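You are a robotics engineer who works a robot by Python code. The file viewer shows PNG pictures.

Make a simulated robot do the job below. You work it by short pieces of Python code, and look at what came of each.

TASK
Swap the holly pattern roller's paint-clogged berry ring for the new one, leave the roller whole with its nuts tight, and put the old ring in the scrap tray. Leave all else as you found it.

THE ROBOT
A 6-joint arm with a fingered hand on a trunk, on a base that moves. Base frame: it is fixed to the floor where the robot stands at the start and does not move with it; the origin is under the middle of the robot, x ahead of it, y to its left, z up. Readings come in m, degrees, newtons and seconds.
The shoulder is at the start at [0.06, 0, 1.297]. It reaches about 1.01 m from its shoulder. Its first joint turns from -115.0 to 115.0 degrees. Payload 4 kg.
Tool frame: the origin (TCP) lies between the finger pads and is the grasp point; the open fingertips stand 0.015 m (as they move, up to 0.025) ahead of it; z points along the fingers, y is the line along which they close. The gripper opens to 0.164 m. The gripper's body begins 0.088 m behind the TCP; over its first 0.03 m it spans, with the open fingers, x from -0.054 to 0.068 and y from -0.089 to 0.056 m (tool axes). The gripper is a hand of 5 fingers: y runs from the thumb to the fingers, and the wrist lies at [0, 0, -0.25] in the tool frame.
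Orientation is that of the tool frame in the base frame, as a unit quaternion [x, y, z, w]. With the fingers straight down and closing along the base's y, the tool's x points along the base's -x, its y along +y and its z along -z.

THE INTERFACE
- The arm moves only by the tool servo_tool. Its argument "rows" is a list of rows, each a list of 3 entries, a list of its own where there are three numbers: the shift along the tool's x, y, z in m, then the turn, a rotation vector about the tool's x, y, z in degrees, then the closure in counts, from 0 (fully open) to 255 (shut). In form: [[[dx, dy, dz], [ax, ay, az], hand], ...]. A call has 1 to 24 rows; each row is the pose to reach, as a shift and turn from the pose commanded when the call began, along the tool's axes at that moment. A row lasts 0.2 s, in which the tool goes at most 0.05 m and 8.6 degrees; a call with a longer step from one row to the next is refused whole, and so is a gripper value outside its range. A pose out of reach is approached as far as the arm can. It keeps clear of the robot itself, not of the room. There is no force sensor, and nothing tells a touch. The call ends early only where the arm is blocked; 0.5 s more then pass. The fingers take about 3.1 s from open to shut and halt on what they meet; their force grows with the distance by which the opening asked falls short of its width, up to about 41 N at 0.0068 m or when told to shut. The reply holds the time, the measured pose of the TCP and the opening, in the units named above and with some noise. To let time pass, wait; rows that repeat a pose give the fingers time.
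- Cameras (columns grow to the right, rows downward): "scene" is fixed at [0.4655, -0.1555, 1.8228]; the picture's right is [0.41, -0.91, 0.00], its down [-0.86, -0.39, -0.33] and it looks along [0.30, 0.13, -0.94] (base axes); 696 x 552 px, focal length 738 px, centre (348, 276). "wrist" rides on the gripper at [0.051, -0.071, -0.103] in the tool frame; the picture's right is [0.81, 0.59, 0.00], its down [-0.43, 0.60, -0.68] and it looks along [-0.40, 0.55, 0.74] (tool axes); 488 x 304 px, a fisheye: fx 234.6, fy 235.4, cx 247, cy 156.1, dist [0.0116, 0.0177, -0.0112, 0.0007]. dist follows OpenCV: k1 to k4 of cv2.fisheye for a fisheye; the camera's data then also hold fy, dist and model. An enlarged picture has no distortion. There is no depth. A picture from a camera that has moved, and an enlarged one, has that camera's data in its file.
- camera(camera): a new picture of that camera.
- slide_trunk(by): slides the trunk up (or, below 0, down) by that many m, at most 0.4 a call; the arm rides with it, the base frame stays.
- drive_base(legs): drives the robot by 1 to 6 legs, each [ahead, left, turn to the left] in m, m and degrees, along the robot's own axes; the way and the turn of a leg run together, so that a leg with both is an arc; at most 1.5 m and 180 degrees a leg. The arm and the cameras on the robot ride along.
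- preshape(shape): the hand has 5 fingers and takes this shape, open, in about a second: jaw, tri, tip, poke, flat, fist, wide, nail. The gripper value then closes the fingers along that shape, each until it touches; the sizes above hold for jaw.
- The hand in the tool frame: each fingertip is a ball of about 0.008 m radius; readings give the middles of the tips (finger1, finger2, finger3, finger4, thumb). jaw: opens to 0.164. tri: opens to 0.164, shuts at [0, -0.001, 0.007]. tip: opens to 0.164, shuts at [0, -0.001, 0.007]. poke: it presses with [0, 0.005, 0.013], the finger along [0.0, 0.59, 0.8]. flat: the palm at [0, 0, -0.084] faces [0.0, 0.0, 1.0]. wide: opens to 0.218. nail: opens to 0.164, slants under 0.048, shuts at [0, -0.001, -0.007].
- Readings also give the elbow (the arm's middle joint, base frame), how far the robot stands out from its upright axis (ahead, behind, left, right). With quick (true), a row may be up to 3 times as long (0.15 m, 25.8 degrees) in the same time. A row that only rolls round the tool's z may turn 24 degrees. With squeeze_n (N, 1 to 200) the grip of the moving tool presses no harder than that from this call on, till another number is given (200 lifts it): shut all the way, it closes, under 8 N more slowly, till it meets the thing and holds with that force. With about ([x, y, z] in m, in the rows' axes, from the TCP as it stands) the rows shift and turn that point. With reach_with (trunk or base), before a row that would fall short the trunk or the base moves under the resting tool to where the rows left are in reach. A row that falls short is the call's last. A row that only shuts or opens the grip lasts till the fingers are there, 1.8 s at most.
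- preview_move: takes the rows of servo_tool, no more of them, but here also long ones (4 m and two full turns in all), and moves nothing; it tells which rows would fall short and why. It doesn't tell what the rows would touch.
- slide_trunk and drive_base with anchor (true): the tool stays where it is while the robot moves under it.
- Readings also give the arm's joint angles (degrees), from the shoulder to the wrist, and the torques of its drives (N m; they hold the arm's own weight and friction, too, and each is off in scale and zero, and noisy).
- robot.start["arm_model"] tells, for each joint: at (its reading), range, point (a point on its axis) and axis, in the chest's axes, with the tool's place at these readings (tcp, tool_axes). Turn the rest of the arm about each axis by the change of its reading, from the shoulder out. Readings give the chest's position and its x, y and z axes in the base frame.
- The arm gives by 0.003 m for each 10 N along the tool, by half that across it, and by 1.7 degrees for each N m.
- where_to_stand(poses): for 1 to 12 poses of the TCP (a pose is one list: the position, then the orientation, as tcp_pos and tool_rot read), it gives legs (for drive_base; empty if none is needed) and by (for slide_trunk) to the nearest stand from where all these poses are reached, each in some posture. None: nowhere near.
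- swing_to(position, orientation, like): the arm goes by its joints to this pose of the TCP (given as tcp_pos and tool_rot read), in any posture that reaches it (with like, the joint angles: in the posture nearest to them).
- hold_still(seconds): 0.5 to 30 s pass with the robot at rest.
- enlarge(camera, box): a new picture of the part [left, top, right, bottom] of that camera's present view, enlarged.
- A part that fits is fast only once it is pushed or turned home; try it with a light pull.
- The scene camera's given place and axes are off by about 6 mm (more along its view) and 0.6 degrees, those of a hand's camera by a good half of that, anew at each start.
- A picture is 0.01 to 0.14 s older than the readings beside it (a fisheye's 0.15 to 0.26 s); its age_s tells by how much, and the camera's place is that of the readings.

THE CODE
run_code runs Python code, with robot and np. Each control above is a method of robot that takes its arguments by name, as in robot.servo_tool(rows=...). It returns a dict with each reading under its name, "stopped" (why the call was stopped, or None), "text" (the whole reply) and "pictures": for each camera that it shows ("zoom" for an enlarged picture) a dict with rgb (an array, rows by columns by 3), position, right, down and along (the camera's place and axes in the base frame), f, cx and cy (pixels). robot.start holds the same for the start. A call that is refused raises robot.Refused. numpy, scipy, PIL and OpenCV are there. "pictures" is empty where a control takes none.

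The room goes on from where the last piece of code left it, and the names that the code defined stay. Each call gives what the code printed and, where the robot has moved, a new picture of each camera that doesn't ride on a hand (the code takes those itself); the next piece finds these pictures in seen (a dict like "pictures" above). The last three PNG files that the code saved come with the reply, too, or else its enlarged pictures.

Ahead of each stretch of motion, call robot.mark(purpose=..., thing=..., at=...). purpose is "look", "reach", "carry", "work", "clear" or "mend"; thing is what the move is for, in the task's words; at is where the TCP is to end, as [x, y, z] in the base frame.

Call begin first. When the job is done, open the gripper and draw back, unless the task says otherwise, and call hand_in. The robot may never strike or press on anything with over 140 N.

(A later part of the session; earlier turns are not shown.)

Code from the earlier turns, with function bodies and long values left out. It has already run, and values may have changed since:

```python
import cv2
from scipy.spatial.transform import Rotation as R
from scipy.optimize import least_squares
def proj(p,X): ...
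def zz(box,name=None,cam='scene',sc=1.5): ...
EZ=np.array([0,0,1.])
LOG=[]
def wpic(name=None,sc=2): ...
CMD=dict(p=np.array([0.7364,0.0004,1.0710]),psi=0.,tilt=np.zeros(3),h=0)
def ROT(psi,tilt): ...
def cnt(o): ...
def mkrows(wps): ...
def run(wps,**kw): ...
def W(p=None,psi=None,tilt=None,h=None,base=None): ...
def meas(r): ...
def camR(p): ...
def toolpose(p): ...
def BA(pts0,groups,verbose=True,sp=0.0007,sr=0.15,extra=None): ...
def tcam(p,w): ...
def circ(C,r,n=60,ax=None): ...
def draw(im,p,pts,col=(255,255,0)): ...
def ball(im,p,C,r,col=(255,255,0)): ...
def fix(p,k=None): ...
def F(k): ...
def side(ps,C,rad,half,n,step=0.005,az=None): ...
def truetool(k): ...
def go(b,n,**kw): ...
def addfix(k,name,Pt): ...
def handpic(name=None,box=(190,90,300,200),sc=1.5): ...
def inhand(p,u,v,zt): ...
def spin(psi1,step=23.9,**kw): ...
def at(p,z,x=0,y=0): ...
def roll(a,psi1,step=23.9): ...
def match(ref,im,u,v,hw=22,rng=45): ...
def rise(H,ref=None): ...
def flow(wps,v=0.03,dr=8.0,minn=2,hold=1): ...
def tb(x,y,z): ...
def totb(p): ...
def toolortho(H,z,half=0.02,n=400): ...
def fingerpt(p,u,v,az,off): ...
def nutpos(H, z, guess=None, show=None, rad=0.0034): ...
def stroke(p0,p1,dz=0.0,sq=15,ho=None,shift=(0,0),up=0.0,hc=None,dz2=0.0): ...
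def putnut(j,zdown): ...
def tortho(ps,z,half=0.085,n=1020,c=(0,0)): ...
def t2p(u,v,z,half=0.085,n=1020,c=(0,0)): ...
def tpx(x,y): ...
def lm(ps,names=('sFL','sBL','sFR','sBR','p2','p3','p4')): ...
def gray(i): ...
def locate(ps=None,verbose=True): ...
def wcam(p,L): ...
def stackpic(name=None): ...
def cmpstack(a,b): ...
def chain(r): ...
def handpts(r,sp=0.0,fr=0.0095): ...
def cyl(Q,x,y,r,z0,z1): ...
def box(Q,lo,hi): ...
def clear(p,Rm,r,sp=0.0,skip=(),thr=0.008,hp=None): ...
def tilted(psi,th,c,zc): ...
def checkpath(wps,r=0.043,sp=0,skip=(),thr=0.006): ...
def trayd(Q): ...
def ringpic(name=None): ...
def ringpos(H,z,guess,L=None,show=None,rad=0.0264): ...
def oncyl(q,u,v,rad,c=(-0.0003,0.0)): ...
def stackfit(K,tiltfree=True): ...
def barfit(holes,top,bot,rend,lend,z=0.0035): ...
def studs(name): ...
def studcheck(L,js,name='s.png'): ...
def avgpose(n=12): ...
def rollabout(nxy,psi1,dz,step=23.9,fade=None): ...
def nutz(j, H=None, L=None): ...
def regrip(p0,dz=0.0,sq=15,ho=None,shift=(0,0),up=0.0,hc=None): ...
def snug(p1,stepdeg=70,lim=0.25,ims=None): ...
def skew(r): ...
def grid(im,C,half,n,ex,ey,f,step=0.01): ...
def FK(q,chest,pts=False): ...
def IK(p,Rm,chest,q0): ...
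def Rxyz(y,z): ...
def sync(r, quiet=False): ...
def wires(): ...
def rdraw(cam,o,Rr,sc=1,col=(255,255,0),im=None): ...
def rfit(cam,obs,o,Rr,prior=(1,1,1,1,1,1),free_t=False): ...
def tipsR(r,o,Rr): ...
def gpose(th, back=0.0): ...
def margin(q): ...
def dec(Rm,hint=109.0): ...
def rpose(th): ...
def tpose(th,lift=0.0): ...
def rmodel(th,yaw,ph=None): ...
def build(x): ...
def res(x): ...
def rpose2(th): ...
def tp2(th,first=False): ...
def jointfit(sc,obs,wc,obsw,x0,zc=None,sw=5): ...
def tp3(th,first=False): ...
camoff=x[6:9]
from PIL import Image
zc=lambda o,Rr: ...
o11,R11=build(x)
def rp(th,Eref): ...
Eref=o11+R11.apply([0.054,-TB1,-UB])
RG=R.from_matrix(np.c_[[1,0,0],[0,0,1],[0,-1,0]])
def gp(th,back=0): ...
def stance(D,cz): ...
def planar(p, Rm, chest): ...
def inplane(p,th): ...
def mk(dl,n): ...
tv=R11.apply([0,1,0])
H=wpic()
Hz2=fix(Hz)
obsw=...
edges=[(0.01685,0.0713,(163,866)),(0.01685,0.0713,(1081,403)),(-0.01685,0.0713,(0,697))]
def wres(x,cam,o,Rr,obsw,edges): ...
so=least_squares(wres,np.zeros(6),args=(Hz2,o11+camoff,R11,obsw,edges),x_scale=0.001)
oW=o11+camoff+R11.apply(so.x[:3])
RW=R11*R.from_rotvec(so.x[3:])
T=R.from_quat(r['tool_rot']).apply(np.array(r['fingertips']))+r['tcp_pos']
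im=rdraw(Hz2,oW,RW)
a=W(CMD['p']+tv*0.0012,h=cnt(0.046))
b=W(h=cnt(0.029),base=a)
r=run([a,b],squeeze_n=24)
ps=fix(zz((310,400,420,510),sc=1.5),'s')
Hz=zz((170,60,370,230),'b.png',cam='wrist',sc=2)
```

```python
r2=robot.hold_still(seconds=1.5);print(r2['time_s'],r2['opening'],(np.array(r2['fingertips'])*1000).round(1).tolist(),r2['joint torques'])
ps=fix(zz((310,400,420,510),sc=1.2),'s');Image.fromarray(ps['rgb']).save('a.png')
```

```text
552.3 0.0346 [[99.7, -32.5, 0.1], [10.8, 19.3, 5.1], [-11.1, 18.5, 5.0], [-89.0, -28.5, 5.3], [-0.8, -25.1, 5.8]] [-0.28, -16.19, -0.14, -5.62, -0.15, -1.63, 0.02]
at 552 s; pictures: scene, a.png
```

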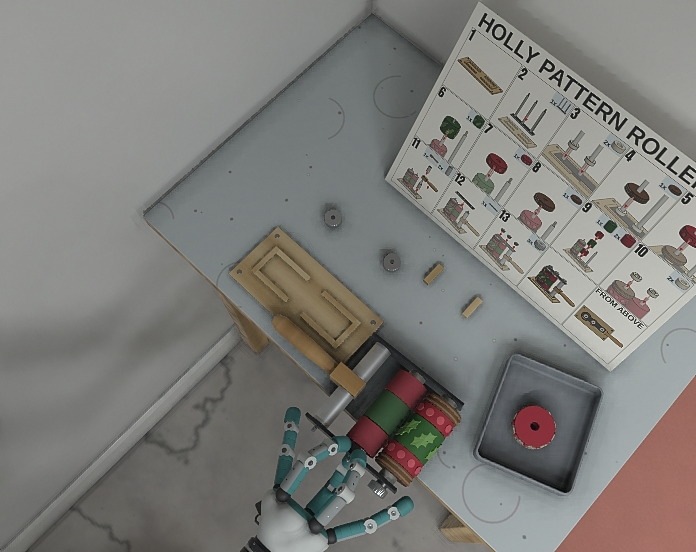

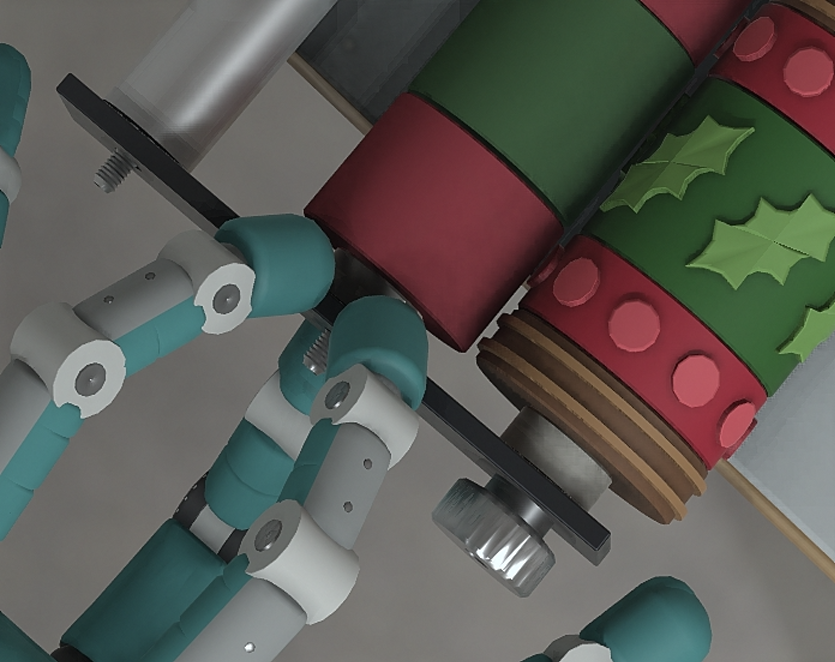

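```python
oA,RA0=rp(0,Eref)
prel=RA0.inv().apply(CMD['p']-oA);Rrel2=RA0.inv()*ROT(CMD['psi'],CMD['tilt'])
print(prel,(RG.inv()*Rrel2).as_rotvec(degrees=True))
def pv(th,dl=0.0,dp=np.zeros(3)):
    o,Rr=rp(th,Eref);p_=o+Rr.apply(prel)+dp;Rm=Rr*Rrel2
    ps_,tl_=dec(Rm,104);k=np.clip(th/20,0,1)*np.clip((75-th)/25,0,1)
    t2=R.from_rotvec(EZ*np.radians(dl)).apply(inplane(p_,np.linalg.norm(tl_)))
    return W(p_,psi=ps_,tilt=tl_*(1-k)+t2*k)
SH=np.array(r['chest position'])+[0.0583,-0.001,0]
ths1=[1.5,4.5,8,12,16,20,23,24];ths2=[26,29.5,34,38.5,43,47.5,52,56,59,60]
for dl in (-0.8,-0.6,-0.4,-0.2,0,0.2):
    print(dl,robot.preview_move(rows=mkrows([pv(t,dl) for t in ths1+ths2]))['text'][:120].replace('\n',' '))
q=r['joint angles']
for t in ths1+ths2:
    w_=pv(t,0);q,c=IK(w_[0],ROT(w_[1],w_[2]),np.array(r['chest position']),q);print(t,np.array(totb(w_[0])),q)
```

```text
[0.0529 0.0714 0.0042] [ 0.0031 -0.0374 -0.0375]
-0.8 would fall short: row 11, 12, 13 (row 11: the arm can't take that pose from this posture; short by 0.003 m and 1.0 degre
-0.6 every row is in reach fingertips at the last pose, as now bent (base frame): [[0.643, -0.04, 0.936], [0.664, -0.138, 0.9
-0.4 every row is in reach fingertips at the last pose, as now bent (base frame): [[0.642, -0.04, 0.936], [0.664, -0.138, 0.9
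-0.2 every row is in reach fingertips at the last pose, as now bent (base frame): [[0.642, -0.04, 0.936], [0.664, -0.138, 0.9
0 every row is in reach fingertips at the last pose, as now bent (base frame): [[0.642, -0.04, 0.936], [0.664, -0.138, 0.9
0.2 every row is in reach fingertips at the last pose, as now bent (base frame): [[0.642, -0.04, 0.936], [0.664, -0.138, 0.9
1.5 [-0.1147 -0.2552  0.8493] [ 16.4  20.2   0.  135.6  -0.3 -64.2  -4.5]
4.5 [-0.1132 -0.2552  0.8562] [ 16.4  17.1   0.  135.5  -0.3 -58.   -4.2]
8 [-0.1109 -0.2553  0.8642] [ 16.4  13.8   0.  134.9  -0.3 -50.6  -3.8]
12 [-0.1078 -0.2553  0.873 ] [ 16.4  10.7   0.  133.5  -0.2 -42.2  -3.5]
16 [-0.1039 -0.2552  0.8817] [ 16.4   8.3   0.  131.6  -0.1 -33.8  -3.1]
20 [-0.0994 -0.2552  0.89  ] [ 16.4   6.6   0.  129.    0.1 -25.5  -2.8]
23 [-0.0957 -0.2551  0.896 ] [ 16.4   5.7   0.  126.8   0.2 -19.4  -2.5]
24 [-0.0943 -0.2551  0.8979] [ 16.4   5.5   0.  126.    0.2 -17.4  -2.4]
26 [-0.0916 -0.255   0.9017] [ 16.4   5.3   0.  124.2   0.3 -13.5  -2.2]
29.5 [-0.0864 -0.255   0.9082] [ 16.4   5.2   0.  121.    0.6  -6.6  -2. ]
34 [-0.0791 -0.2548  0.9161] [ 16.4   5.9   0.  116.3  -2.    1.9   1.2]
38.5 [-0.0711 -0.2545  0.9237] [ 16.4   7.2   0.  111.   -0.4  10.4  -0. ]
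43 [-0.0626 -0.2541  0.9311] [ 16.4   9.2   0.  105.2  -0.2  18.7  -0.2]
47.5 [-0.0535 -0.2536  0.9378] [16.4 11.7  0.  98.9 -0.2 26.9 -0.2]
52 [-0.0439 -0.2531  0.9438] [16.4 14.9  0.  92.1 -0.1 35.1 -0.3]
56 [-0.035  -0.2526  0.9484] [16.4 18.3  0.  85.4 -0.  42.3 -0.3]
59 [-0.0281 -0.2522  0.9515] [16.4 21.1  0.  80.1 -0.  47.9 -0.4]
60 [-0.0257 -0.2521  0.9525] [16.4 22.1  0.  78.2 -0.  49.7 -0.4]
at 552 s; pictures: scene
```

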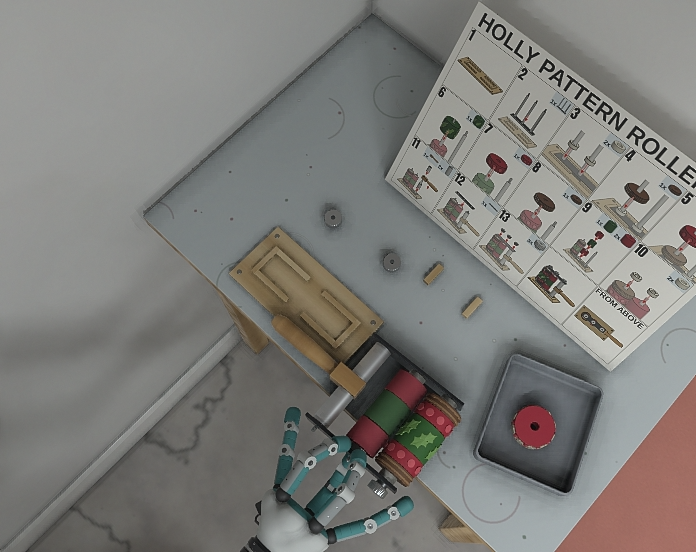

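```python
robot.mark(purpose='mend',thing='holly pattern roller',at=[float(v) for v in gp(90)[0]])
r=run([pv(t,-0.2) for t in ths1],squeeze_n=24);meas(r);print((np.array(r['fingertips'])*1000).round(1).tolist())
o_,R_=rp(24,Eref)
ps=fix(zz((290,320,480,510),sc=1.5),'s');Image.fromarray(rdraw(ps,o_,R_)).save('a.png')
Hz=zz((170,60,370,230),'b.png',cam='wrist',sc=2)
```

```text
t 554.3 cmd [ 0.5811 -0.1286  0.8979] 104.3 dp mm [-2.1  5.4  1. ] drot [-0.34  0.67 -0.25] open 0.0338 j7 -1.5 tq [-1.09, -16.44, -0.05, -10.71, -0.2, -2.3, -0.04]
[[99.7, -32.5, 0.1], [12.5, 16.8, 4.7], [-13.2, 15.3, 4.6], [-89.0, -28.5, 5.3], [0.6, -26.3, 6.9]]
at 554 s; pictures: scene, a.png, b.png
```

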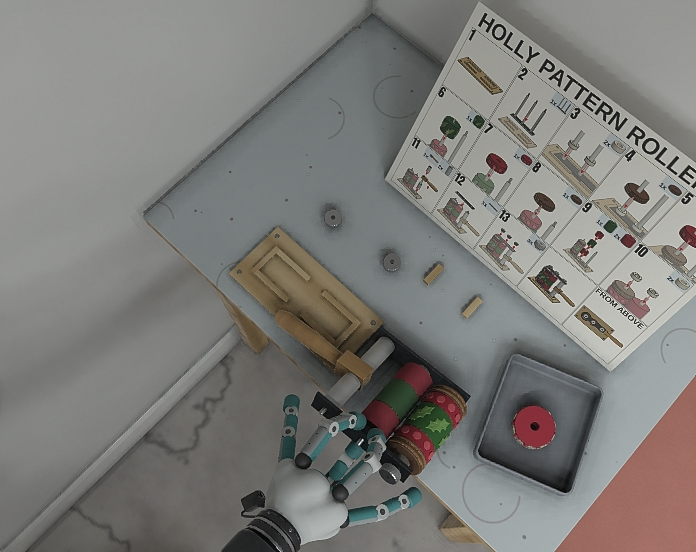

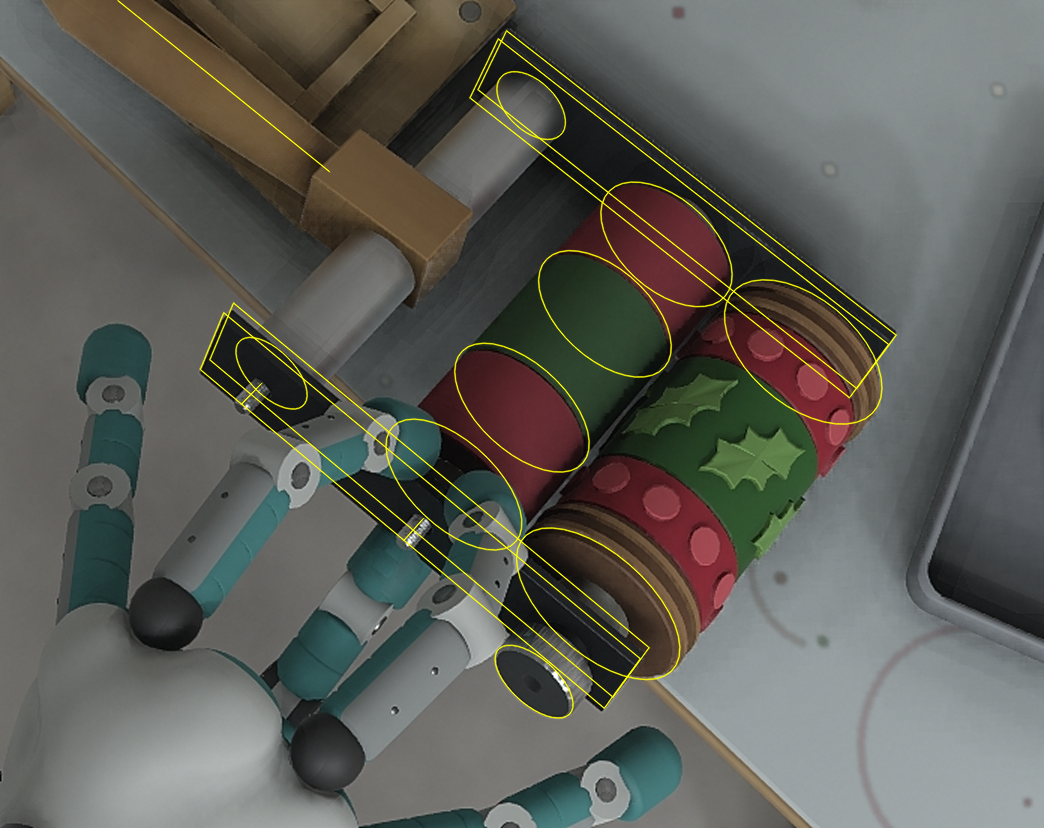

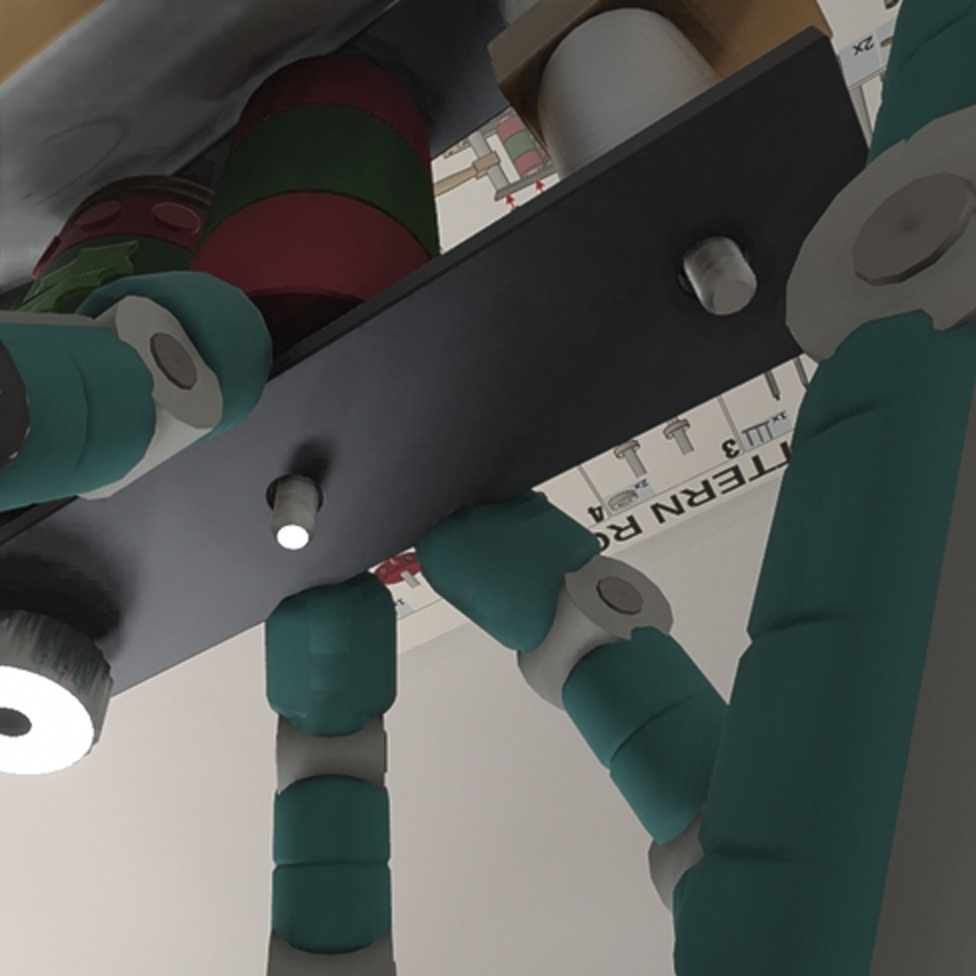

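```python
wp=[pv(t,-0.2) for t in ths2]
t_=robot.preview_move(rows=mkrows(wp))['text'];print(t_[:100])
assert t_.startswith('every')
r=run(wp,squeeze_n=24);meas(r);print((np.array(r['fingertips'])*1000).round(1).tolist(),r['joint angles'])
o_,R_=rp(60,Eref)
ps=fix(zz((290,300,480,490),sc=1.5),'s');Image.fromarray(rdraw(ps,o_,R_)).save('a.png')
Hz=zz((170,60,370,230),'b.png',cam='wrist',sc=2)
```

```text
every row is in reach
fingertips at the last pose, as now bent (base frame): [[0.642, -0.04, 0.936],
t 556.8 cmd [ 0.6469 -0.1483  0.9525] 106.1 dp mm [-3.7  4.8  1.8] drot [-0.6   0.14 -0.68] open 0.0299 j7 -0.7 tq [-0.68, -20.13, -0.03, -9.84, -0.22, -0.58, 0.09]
[[112.3, -35.7, -9.9], [12.8, 17.8, 7.2], [-13.6, 17.4, 5.8], [-112.4, -36.4, -11.2], [0.9, -23.7, 6.1]] [15.9, 20.5, 0.0, 80.2, -0.1, 48.8, -0.7]
at 557 s; pictures: scene, a.png, b.png
```

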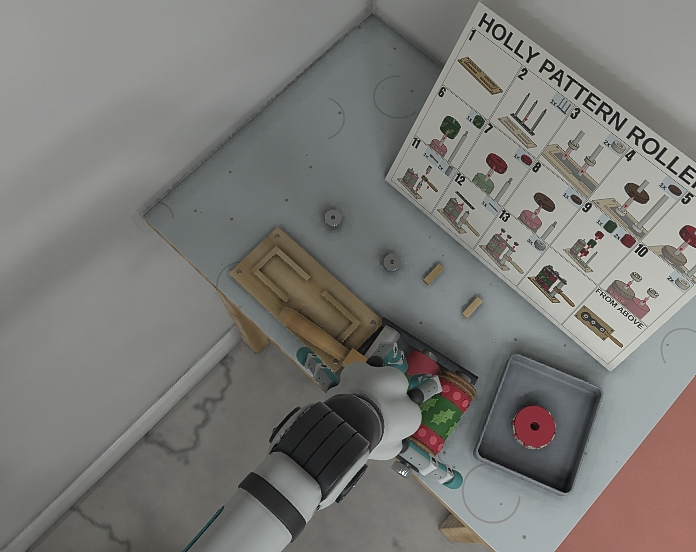

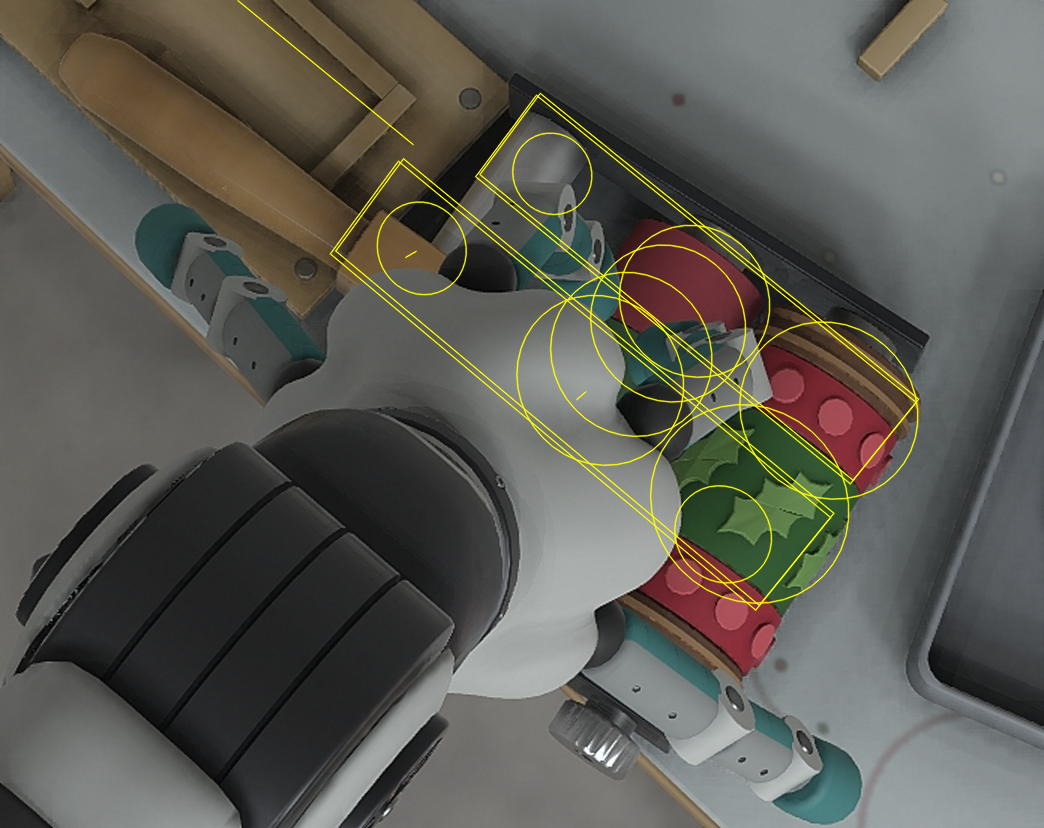

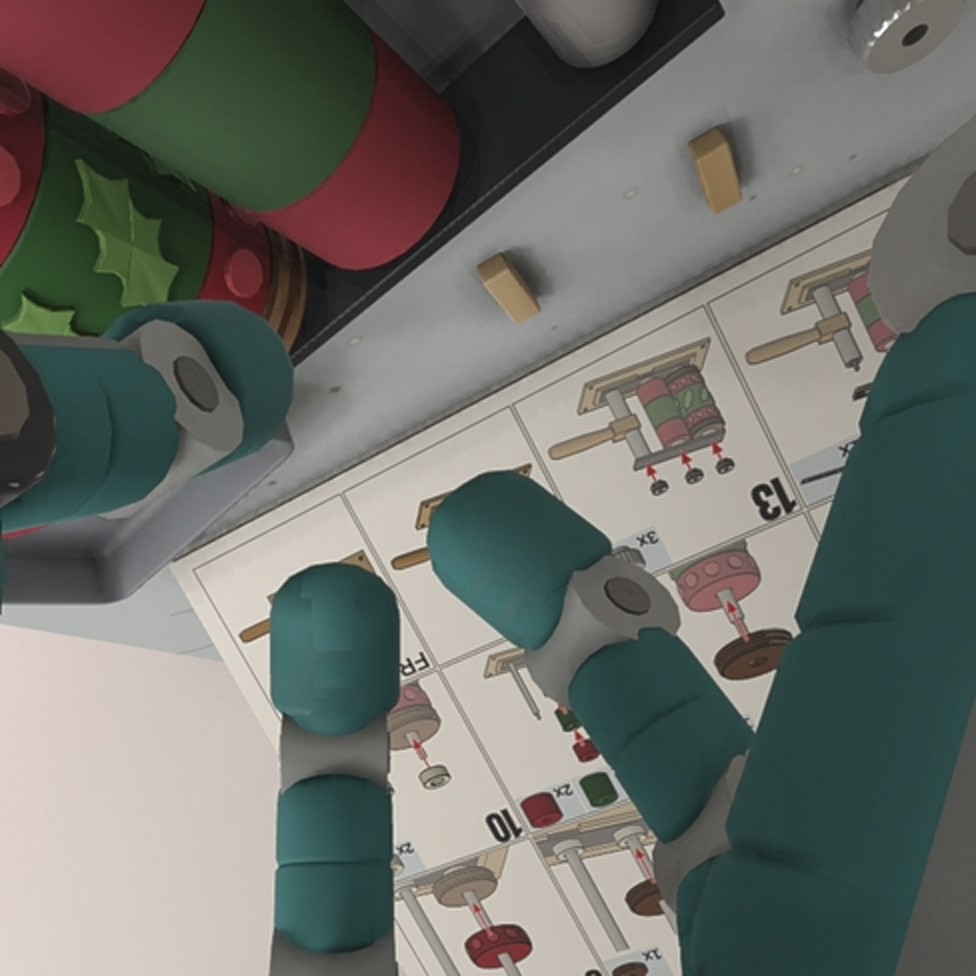

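```python
obs=[((0.1317,-0.0713,0.01685),(514,73)),((0.1317,-0.0668,0.01685),(509,83)),((-0.019,0.0668,0.01685),(670,738)),((-0.019,0.0713,0.01685),(664,750)),((-0.019,-0.0713,0.01685),(929,337)),((-0.019,-0.0668,0.01685),(922,347)),((0.258,0,0),(68,52)),((0,0.0879,0),(584,751))]
x0=np.array([-0.025,-0.305,0,np.radians(3),0.06,0.846,0,0.002,0.001])
H=wpic()
x=jointfit(ps,obs,fix(H),[],x0,zc=zc)
o12,R12=build(x)
Image.fromarray(rdraw(ps,o12,R12)).save('a.png')
Image.fromarray(rdraw(fix(H),o12+x[6:9],R12,sc=2.5)).save('w.png')
for q in [(0.055,0,0),(0.054,0.064,-0.033),(0.054,0.056,-0.033),(0.088,0.056,-0.033),(0.1317,-0.0713,-0.01685),(-0.019,-0.0713,-0.01685),(0.258,0,0)]: print(q,np.array(totb(o12+R12.apply(q))))
```

```text
cost 10.3 [-0.0042 -0.3027] th,yaw,ph [-1.    8.15  4.33] z 0.8463 cam off [0. 2. 1.]
(0.055, 0, 0) [-0.0119 -0.2484  0.8421]
(0.054, 0.064, -0.033) [-0.0742 -0.2609  0.8082]
(0.054, 0.056, -0.033) [-0.0662 -0.2597  0.8083]
(0.088, 0.056, -0.033) [-0.071  -0.2262  0.8057]
(0.1317, -0.0713, -0.01685) [ 0.0484 -0.1638  0.8208]
(-0.019, -0.0713, -0.01685) [ 0.0695 -0.3126  0.8321]
(0.258, 0, 0) [-0.0403 -0.048   0.8268]
at 557 s; pictures: a.png, w.png
```

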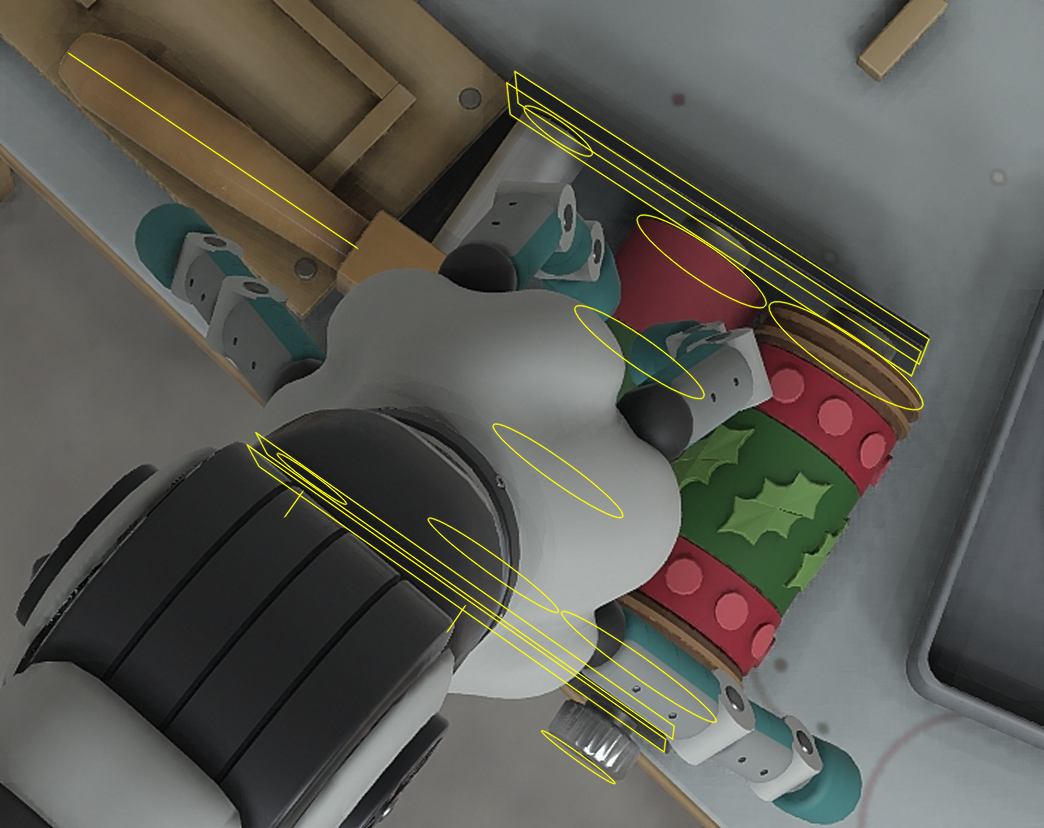

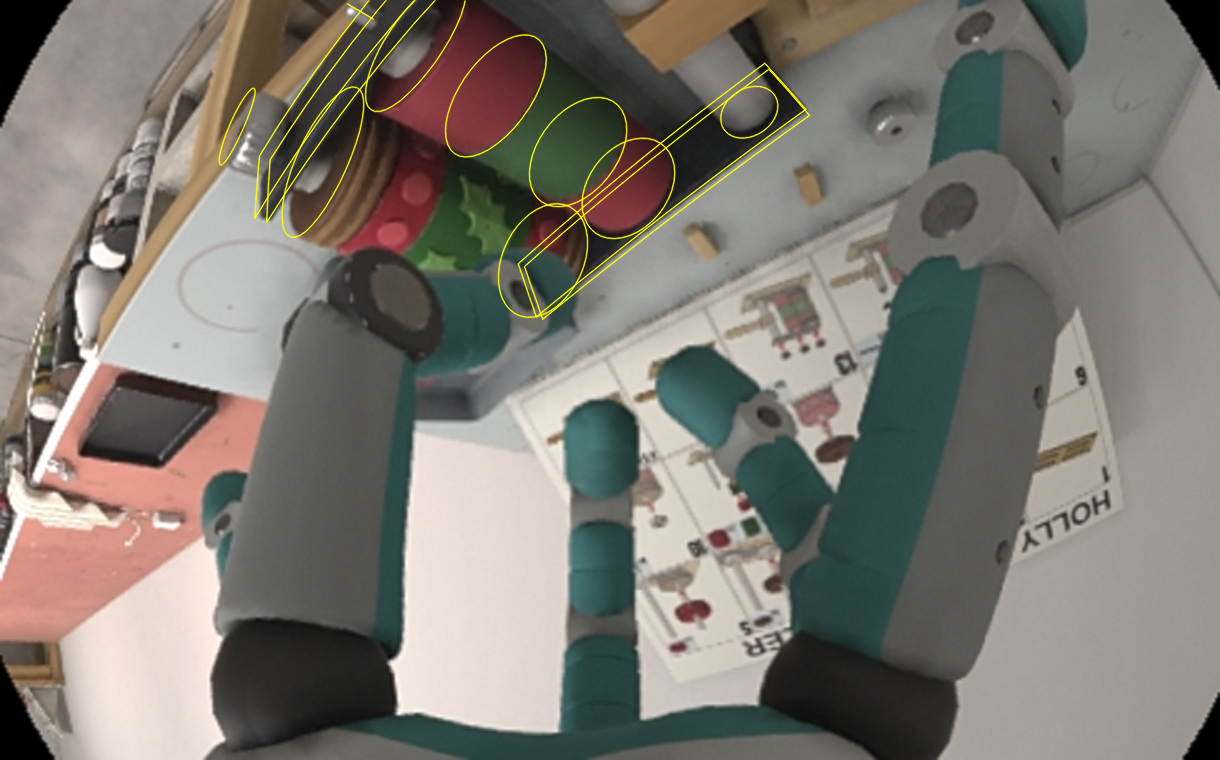

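```python
for i,r_ in enumerate(LOG[:125]):
    T=np.array(r_['fingertips'])*1000;c=r_['cmd']
    ask=0.1642*(1-c['h']/255)
    if r_['opening']-ask>0.003 and (r_['shape']!='jaw' or i%6==0):
        print(i,r_['time_s'],r_['shape'],'ask %.4f'%ask,'op',r_['opening'],'z %.4f'%r_['tcp_pos'][2],T[[1,2,4]].round(1).tolist(),'rad',np.hypot(T[:,0],T[:,1]).round(1))
print([ (r_['time_s'],r_['chest position']) for r_ in LOG[-4:]])
print(LOG[-1]['text'][:300])
```

```text
Traceback (most recent call last):
  File "code191", line 3, in <module>
    T=np.array(r_['fingertips'])*1000;c=r_['cmd']
                                        ~~^^^^^^^
KeyError: 'cmd'
at 557 s; pictures: none, as the robot has not moved
```

```python
for i,r_ in enumerate(LOG[:125]):
    if 'cmd' not in r_ or 'fingertips' not in r_: continue
    T=np.array(r_['fingertips'])*1000;c=r_['cmd']
    ask=0.1642*(1-c['h']/255)
    if r_['opening']-ask>0.003 and (r_['shape']!='jaw' or i%5==0 or r_['opening']>0.03):
        print(i,r_['time_s'],r_['shape'],'ask %.4f'%ask,'op',r_['opening'],'z %.4f'%r_['tcp_pos'][2],T[[1,2,4]].round(1).tolist(),'rad',np.hypot(T[:,0],T[:,1]).round(1))
print([ (r_['time_s'],r_['chest position']) for r_ in LOG[-4:]])
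print(LOG[-1]['text'][:300])
```

```text
2 5.6 jaw ask 0.0788 op 0.0829 z 1.0510 [[29.9, 40.1, 6.0], [-28.7, 39.8, 5.8], [0.2, -48.8, 6.8]] rad [48.6 50.  49.1 49.5 48.8]
5 10.9 jaw ask 0.0180 op 0.0277 z 0.9846 [[10.8, 13.2, 4.4], [-10.5, 13.1, 5.0], [0.7, -17.5, 4.7]] rad [18.1 17.1 16.8 17.8 17.5]
10 22.9 jaw ask 0.0193 op 0.0251 z 0.9872 [[10.2, 14.3, 5.9], [-11.7, 13.9, 5.2], [-0.5, -17.5, 5.0]] rad [18.  17.6 18.2 18.1 17.5]
20 63.0 jaw ask 0.0193 op 0.0229 z 0.9913 [[11.4, 14.7, 6.0], [-10.1, 15.3, 6.4], [-0.3, -16.9, 5.8]] rad [18.2 18.6 18.3 18.1 16.9]
25 79.0 jaw ask 0.0193 op 0.0235 z 0.8654 [[10.0, 14.7, 4.9], [-11.3, 15.6, 5.9], [0.3, -17.8, 6.1]] rad [18.9 17.8 19.3 18.5 17.8]
30 89.8 jaw ask 0.0193 op 0.0264 z 0.9868 [[8.2, 14.1, 5.2], [-9.7, 14.0, 4.9], [0.2, -18.1, 4.7]] rad [17.  16.3 17.  18.1 18.1]
35 107.4 jaw ask 0.0193 op 0.024 z 0.9871 [[10.4, 14.7, 5.8], [-10.8, 14.8, 5.3], [0.4, -18.2, 5.6]] rad [17.9 18.  18.3 18.6 18.2]
40 127.4 jaw ask 0.0193 op 0.0259 z 0.9907 [[11.0, 15.1, 6.2], [-10.9, 14.4, 5.3], [0.4, -18.8, 5.1]] rad [19.2 18.7 18.1 18.1 18.8]
45 137.3 jaw ask 0.0193 op 0.023 z 0.9968 [[8.9, 11.2, 3.4], [-9.0, 12.3, 4.1], [-0.1, -15.3, 4.2]] rad [15.9 14.3 15.2 15.3 15.3]
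50 153.2 jaw ask 0.0193 op 0.0249 z 0.9871 [[10.9, 15.3, 5.0], [-11.2, 15.4, 6.5], [0.1, -17.2, 4.8]] rad [17.5 18.8 19.  18.  17.2]
55 173.8 jaw ask 0.0193 op 0.026 z 0.9887 [[11.2, 14.9, 5.7], [-11.0, 14.8, 5.6], [-0.7, -18.2, 4.7]] rad [18.  18.6 18.4 18.1 18.2]
60 194.1 jaw ask 0.0193 op 0.0243 z 0.9899 [[9.0, 11.6, 3.9], [-9.2, 12.3, 3.8], [-0.4, -15.2, 3.4]] rad [15.9 14.7 15.4 16.1 15.2]
66 208.8 tri ask 0.0303 op 0.0379 z 0.9715 [[13.1, 20.3, 6.2], [-14.3, 20.2, 5.2], [0.0, -24.4, 6.8]] rad [108.9  24.2  24.7 107.7  24.4]
67 210.5 tri ask 0.0303 op 0.0377 z 0.9966 [[14.1, 20.2, 6.7], [-14.3, 20.2, 5.2], [0.0, -24.4, 6.8]] rad [94.4 24.6 24.7 94.  24.4]
68 214.2 tri ask 0.0303 op 0.037 z 0.8583 [[15.1, 19.0, 6.4], [-14.5, 19.3, 6.0], [0.1, -26.3, 5.3]] rad [93.9 24.3 24.1 94.  26.3]
69 215.7 tri ask 0.0303 op 0.0371 z 0.8364 [[15.1, 19.0, 6.4], [-13.3, 18.9, 4.4], [0.1, -26.3, 5.3]] rad [93.9 24.3 23.1 94.  26.3]
73 224.4 tri ask 0.0451 op 0.0544 z 0.9084 [[20.1, 26.6, 4.8], [-19.1, 27.1, 6.2], [0.7, -32.3, 4.4]] rad [104.4  33.3  33.2 105.6  32.3]
74 226.5 tri ask 0.0451 op 0.0511 z 0.9515 [[18.8, 24.4, 5.1], [-17.0, 23.9, 4.7], [-0.1, -29.2, 4.7]] rad [99.7 30.8 29.3 93.5 29.2]
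75 229.1 tri ask 0.0451 op 0.0492 z 1.0219 [[16.5, 23.6, 4.7], [-17.0, 23.9, 4.7], [-0.1, -29.2, 4.7]] rad [98.2 28.8 29.3 93.5 29.2]
76 232.4 tri ask 0.0451 op 0.0483 z 0.8674 [[18.2, 23.1, 5.1], [-16.3, 22.7, 5.8], [-0.1, -29.2, 4.7]] rad [98.2 29.4 27.9 93.5 29.2]
77 233.6 tri ask 0.0451 op 0.0483 z 0.8557 [[18.2, 23.1, 5.1], [-16.3, 22.7, 5.8], [-0.1, -29.2, 4.7]] rad [98.2 29.4 27.9 93.5 29.2]
82 243.3 tri ask 0.0431 op 0.0479 z 0.8798 [[17.9, 27.0, 6.8], [-11.0, 15.1, 0.2], [-0.1, -29.6, 5.0]] rad [108.4  32.4  18.7 110.4  29.6]
90 267.5 tri ask 0.0438 op 0.0524 z 0.8375 [[19.1, 27.0, 5.8], [-18.4, 25.9, 5.9], [0.4, -32.9, 5.3]] rad [108.5  33.1  31.8 106.7  32.9]
91 272.3 tri ask 0.0438 op 0.0518 z 1.0056 [[19.1, 27.0, 5.8], [-18.4, 25.9, 5.9], [0.4, -32.9, 5.3]] rad [104.9  33.1  31.8  96.8  32.9]
92 274.6 tri ask 0.0438 op 0.0517 z 0.9741 [[19.1, 27.0, 5.8], [-18.4, 25.9, 5.9], [0.4, -32.9, 5.3]] rad [104.9  33.1  31.8  96.8  32.9]
93 276.9 tri ask 0.0438 op 0.0515 z 0.8974 [[19.1, 27.0, 5.8], [-18.4, 25.9, 5.9], [0.4, -32.9, 5.3]] rad [104.9  33.1  31.8  96.8  32.9]
96 284.4 tri ask 0.0451 op 0.0522 z 0.8537 [[18.5, 27.4, 6.0], [-19.3, 26.7, 5.2], [0.6, -31.8, 6.1]] rad [103.8  33.1  32.9 108.4  31.8]
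97 288.2 tri ask 0.0451 op 0.0523 z 1.0192 [[19.7, 26.1, 5.8], [-19.3, 26.7, 5.2], [0.6, -31.8, 6.1]] rad [103.2  32.7  32.9  93.7  31.8]
98 290.5 tri ask 0.0451 op 0.0511 z 0.9873 [[18.1, 25.8, 6.6], [-18.8, 24.8, 4.6], [0.0, -30.9, 4.8]] rad [103.2  31.5  31.1  93.7  30.9]
99 293.4 tri ask 0.0451 op 0.049 z 0.9429 [[16.9, 23.5, 6.6], [-17.9, 23.8, 5.1], [0.2, -29.6, 4.7]] rad [103.2  28.9  29.8  93.7  29.6]
103 304.9 tri ask 0.0290 op 0.0366 z 0.8350 [[13.2, 19.9, 6.6], [-13.0, 20.0, 4.7], [0.4, -24.6, 5.3]] rad [109.3  23.9  23.9 108.8  24.6]
104 309.2 tri ask 0.0290 op 0.0352 z 0.9906 [[14.3, 19.3, 5.2], [-13.8, 18.8, 5.7], [0.4, -24.6, 5.3]] rad [105.   24.   23.3  97.6  24.6]
105 310.4 tri ask 0.0290 op 0.0345 z 0.9867 [[15.3, 19.3, 6.2], [-13.8, 18.8, 5.7], [0.4, -24.6, 5.3]] rad [105.   24.6  23.3  97.6  24.6]
106 312.2 tri ask 0.0290 op 0.0342 z 0.9797 [[14.6, 17.3, 6.2], [-13.9, 17.9, 6.1], [0.6, -23.7, 6.2]] rad [105.   22.6  22.7  97.6  23.7]
107 313.6 tri ask 0.0290 op 0.0342 z 0.9721 [[14.9, 16.7, 4.9], [-12.0, 17.4, 4.7], [-0.3, -22.3, 5.2]] rad [105.   22.4  21.1  97.6  22.3]
115 332.4 jaw ask 0.0193 op 0.0231 z 0.9895 [[9.0, 12.6, 4.8], [-10.5, 13.0, 4.9], [0.2, -15.1, 4.6]] rad [15.7 15.5 16.7 17.2 15.1]
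120 353.7 jaw ask 0.0193 op 0.0239 z 0.9877 [[10.4, 14.4, 5.2], [-10.5, 15.3, 4.6], [-0.2, -18.4, 5.9]] rad [18.2 17.8 18.6 19.  18.4]
[(549.3, [-0.0814, 0.0502, 0.8901]), (550.8, [-0.0812, 0.0502, 0.89]), (554.3, [-0.0814, 0.0501, 0.89]), (556.8, [-0.0812, 0.0502, 0.8901])]
time_s: 556.8
tcp_pos: [0.6432, -0.1435, 0.9543]
tool_rot: [0.767, 0.585, 0.157, 0.212]
opening: 0.0299
shape: tri
fingertips: [[0.1123, -0.0357, -0.0099], [0.0128, 0.0178, 0.0072], [-0.0136, 0.0174, 0.0058], [-0.1124, -0.0364, -0.0112], [0.0009, -0.0237, 0.0061]]
joint angles: [15.9, 20.5, 0.0, 80.
at 557 s; pictures: none, as the robot has not moved
```

```python
robot.mark(purpose='mend',thing='holly pattern roller',at=[float(v) for v in CMD['p']])
r=robot.preshape(shape='nail');CMD['h']=0;print(r['opening'],(np.array(r['fingertips'])*1000).round(1).tolist())
pU=tb(-0.085,-0.255,0.93)
wp=flow([W(pU,tilt=inplane(pU,38),h=cnt(0.030))],v=0.012,hold=1)
r=run(wp,squeeze_n=24);meas(r);print((np.array(r['fingertips'])*1000).round(1).tolist(),r['joint angles'])
H=wpic('w.png',sc=2.5)
Hz=zz((170,80,330,240),'b.png',cam='wrist',sc=2)
```

```text
0.1527 [[111.2, -35.8, -10.2], [52.3, 71.9, 7.3], [-52.4, 71.9, 7.7], [-112.4, -36.4, -11.2], [0.1, -89.0, 6.5]]
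t 559.8 cmd [ 0.59   -0.1316  0.93  ] 106.1 dp mm [-5.4  7.   0.9] drot [-0.29  0.24 -0.49] open 0.0542 j7 -0.7 tq [-0.24, -14.81, -0.21, -10.11, -0.12, -0.74, 0.1]
[[111.9, -36.2, -10.8], [17.2, 24.1, -6.5], [-18.0, 24.0, -6.5], [-112.4, -36.4, -11.2], [-0.6, -40.9, 4.0]] [15.9, 7.5, 0.0, 103.4, 0.1, 30.7, -0.7]
at 560 s; pictures: scene, w.png, b.png
```

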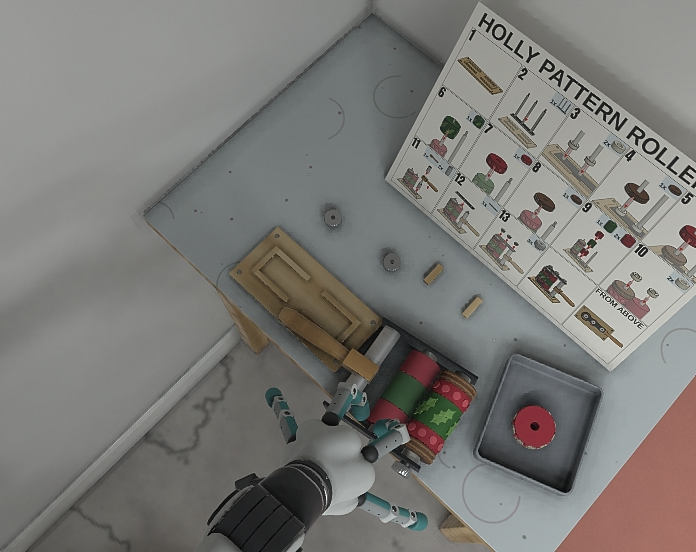

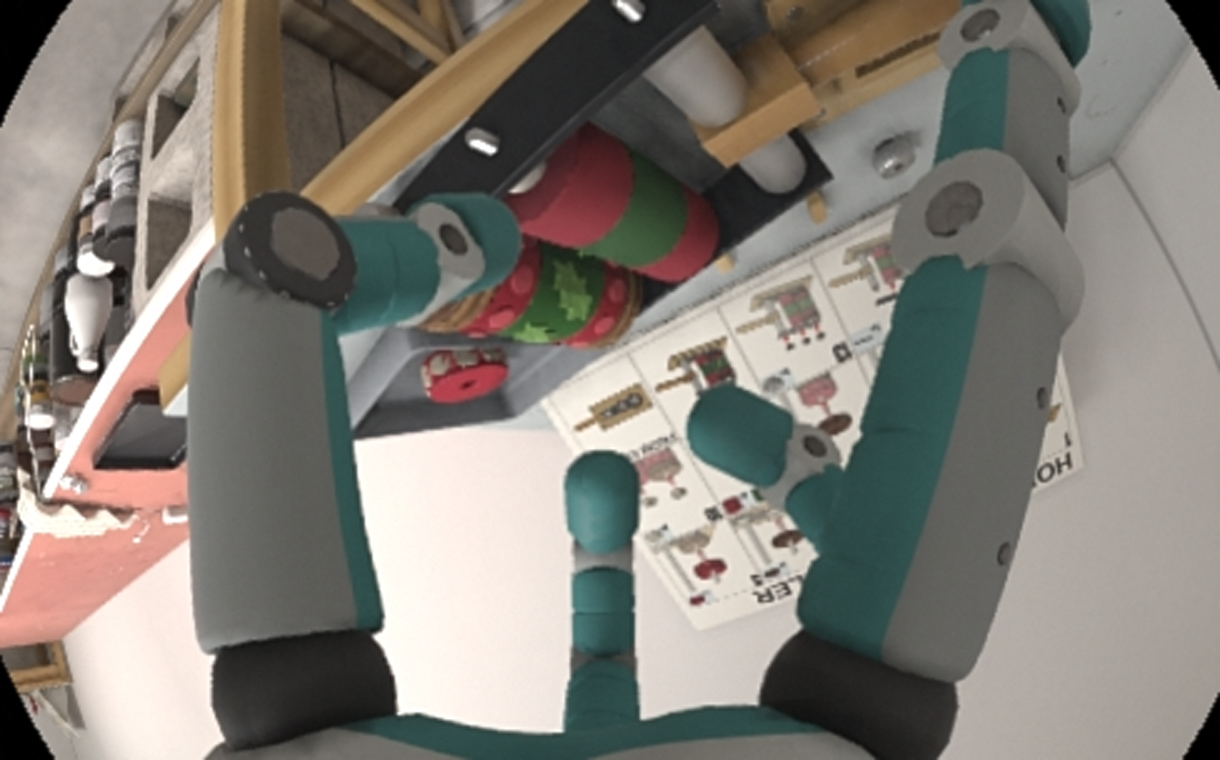

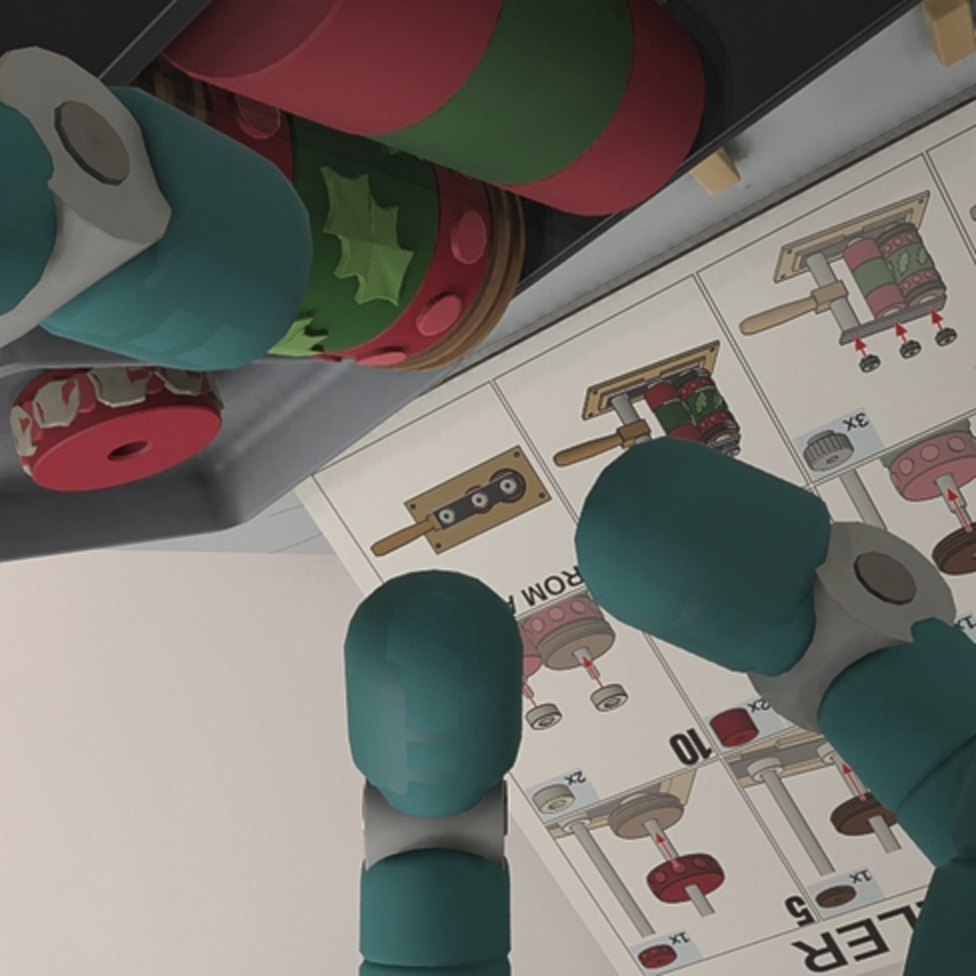

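```python
r=robot.hold_still(seconds=0.5);print(r['opening'],(np.array(r['fingertips'])*1000).round(1).tolist())
Hz=fix(zz((170,80,340,250),cam='wrist',sc=2.4))
T=R.from_quat(r['tool_rot']).apply(np.array(r['fingertips']))+r['tcp_pos']
im=Hz['rgb'].copy()
for X in T:
    uv=proj(Hz,X)[0];dd=np.dot(X-Hz['position'],Hz['along'])
    if dd>0.02: cv2.circle(im,(int(uv[0]),int(uv[1])),int(0.008*Hz['f']/dd),(255,0,255),1,cv2.LINE_AA)
Image.fromarray(im).save('b.png')
ps=fix(zz((300,350,440,490),'a.png',sc=1.5),'s')
```

```text
0.0303 [[111.9, -36.2, -10.8], [12.6, 19.4, -7.2], [-13.9, 17.6, -7.0], [-112.4, -36.4, -11.2], [0.5, -24.3, -6.7]]
at 561 s; pictures: scene, b.png, a.png
```

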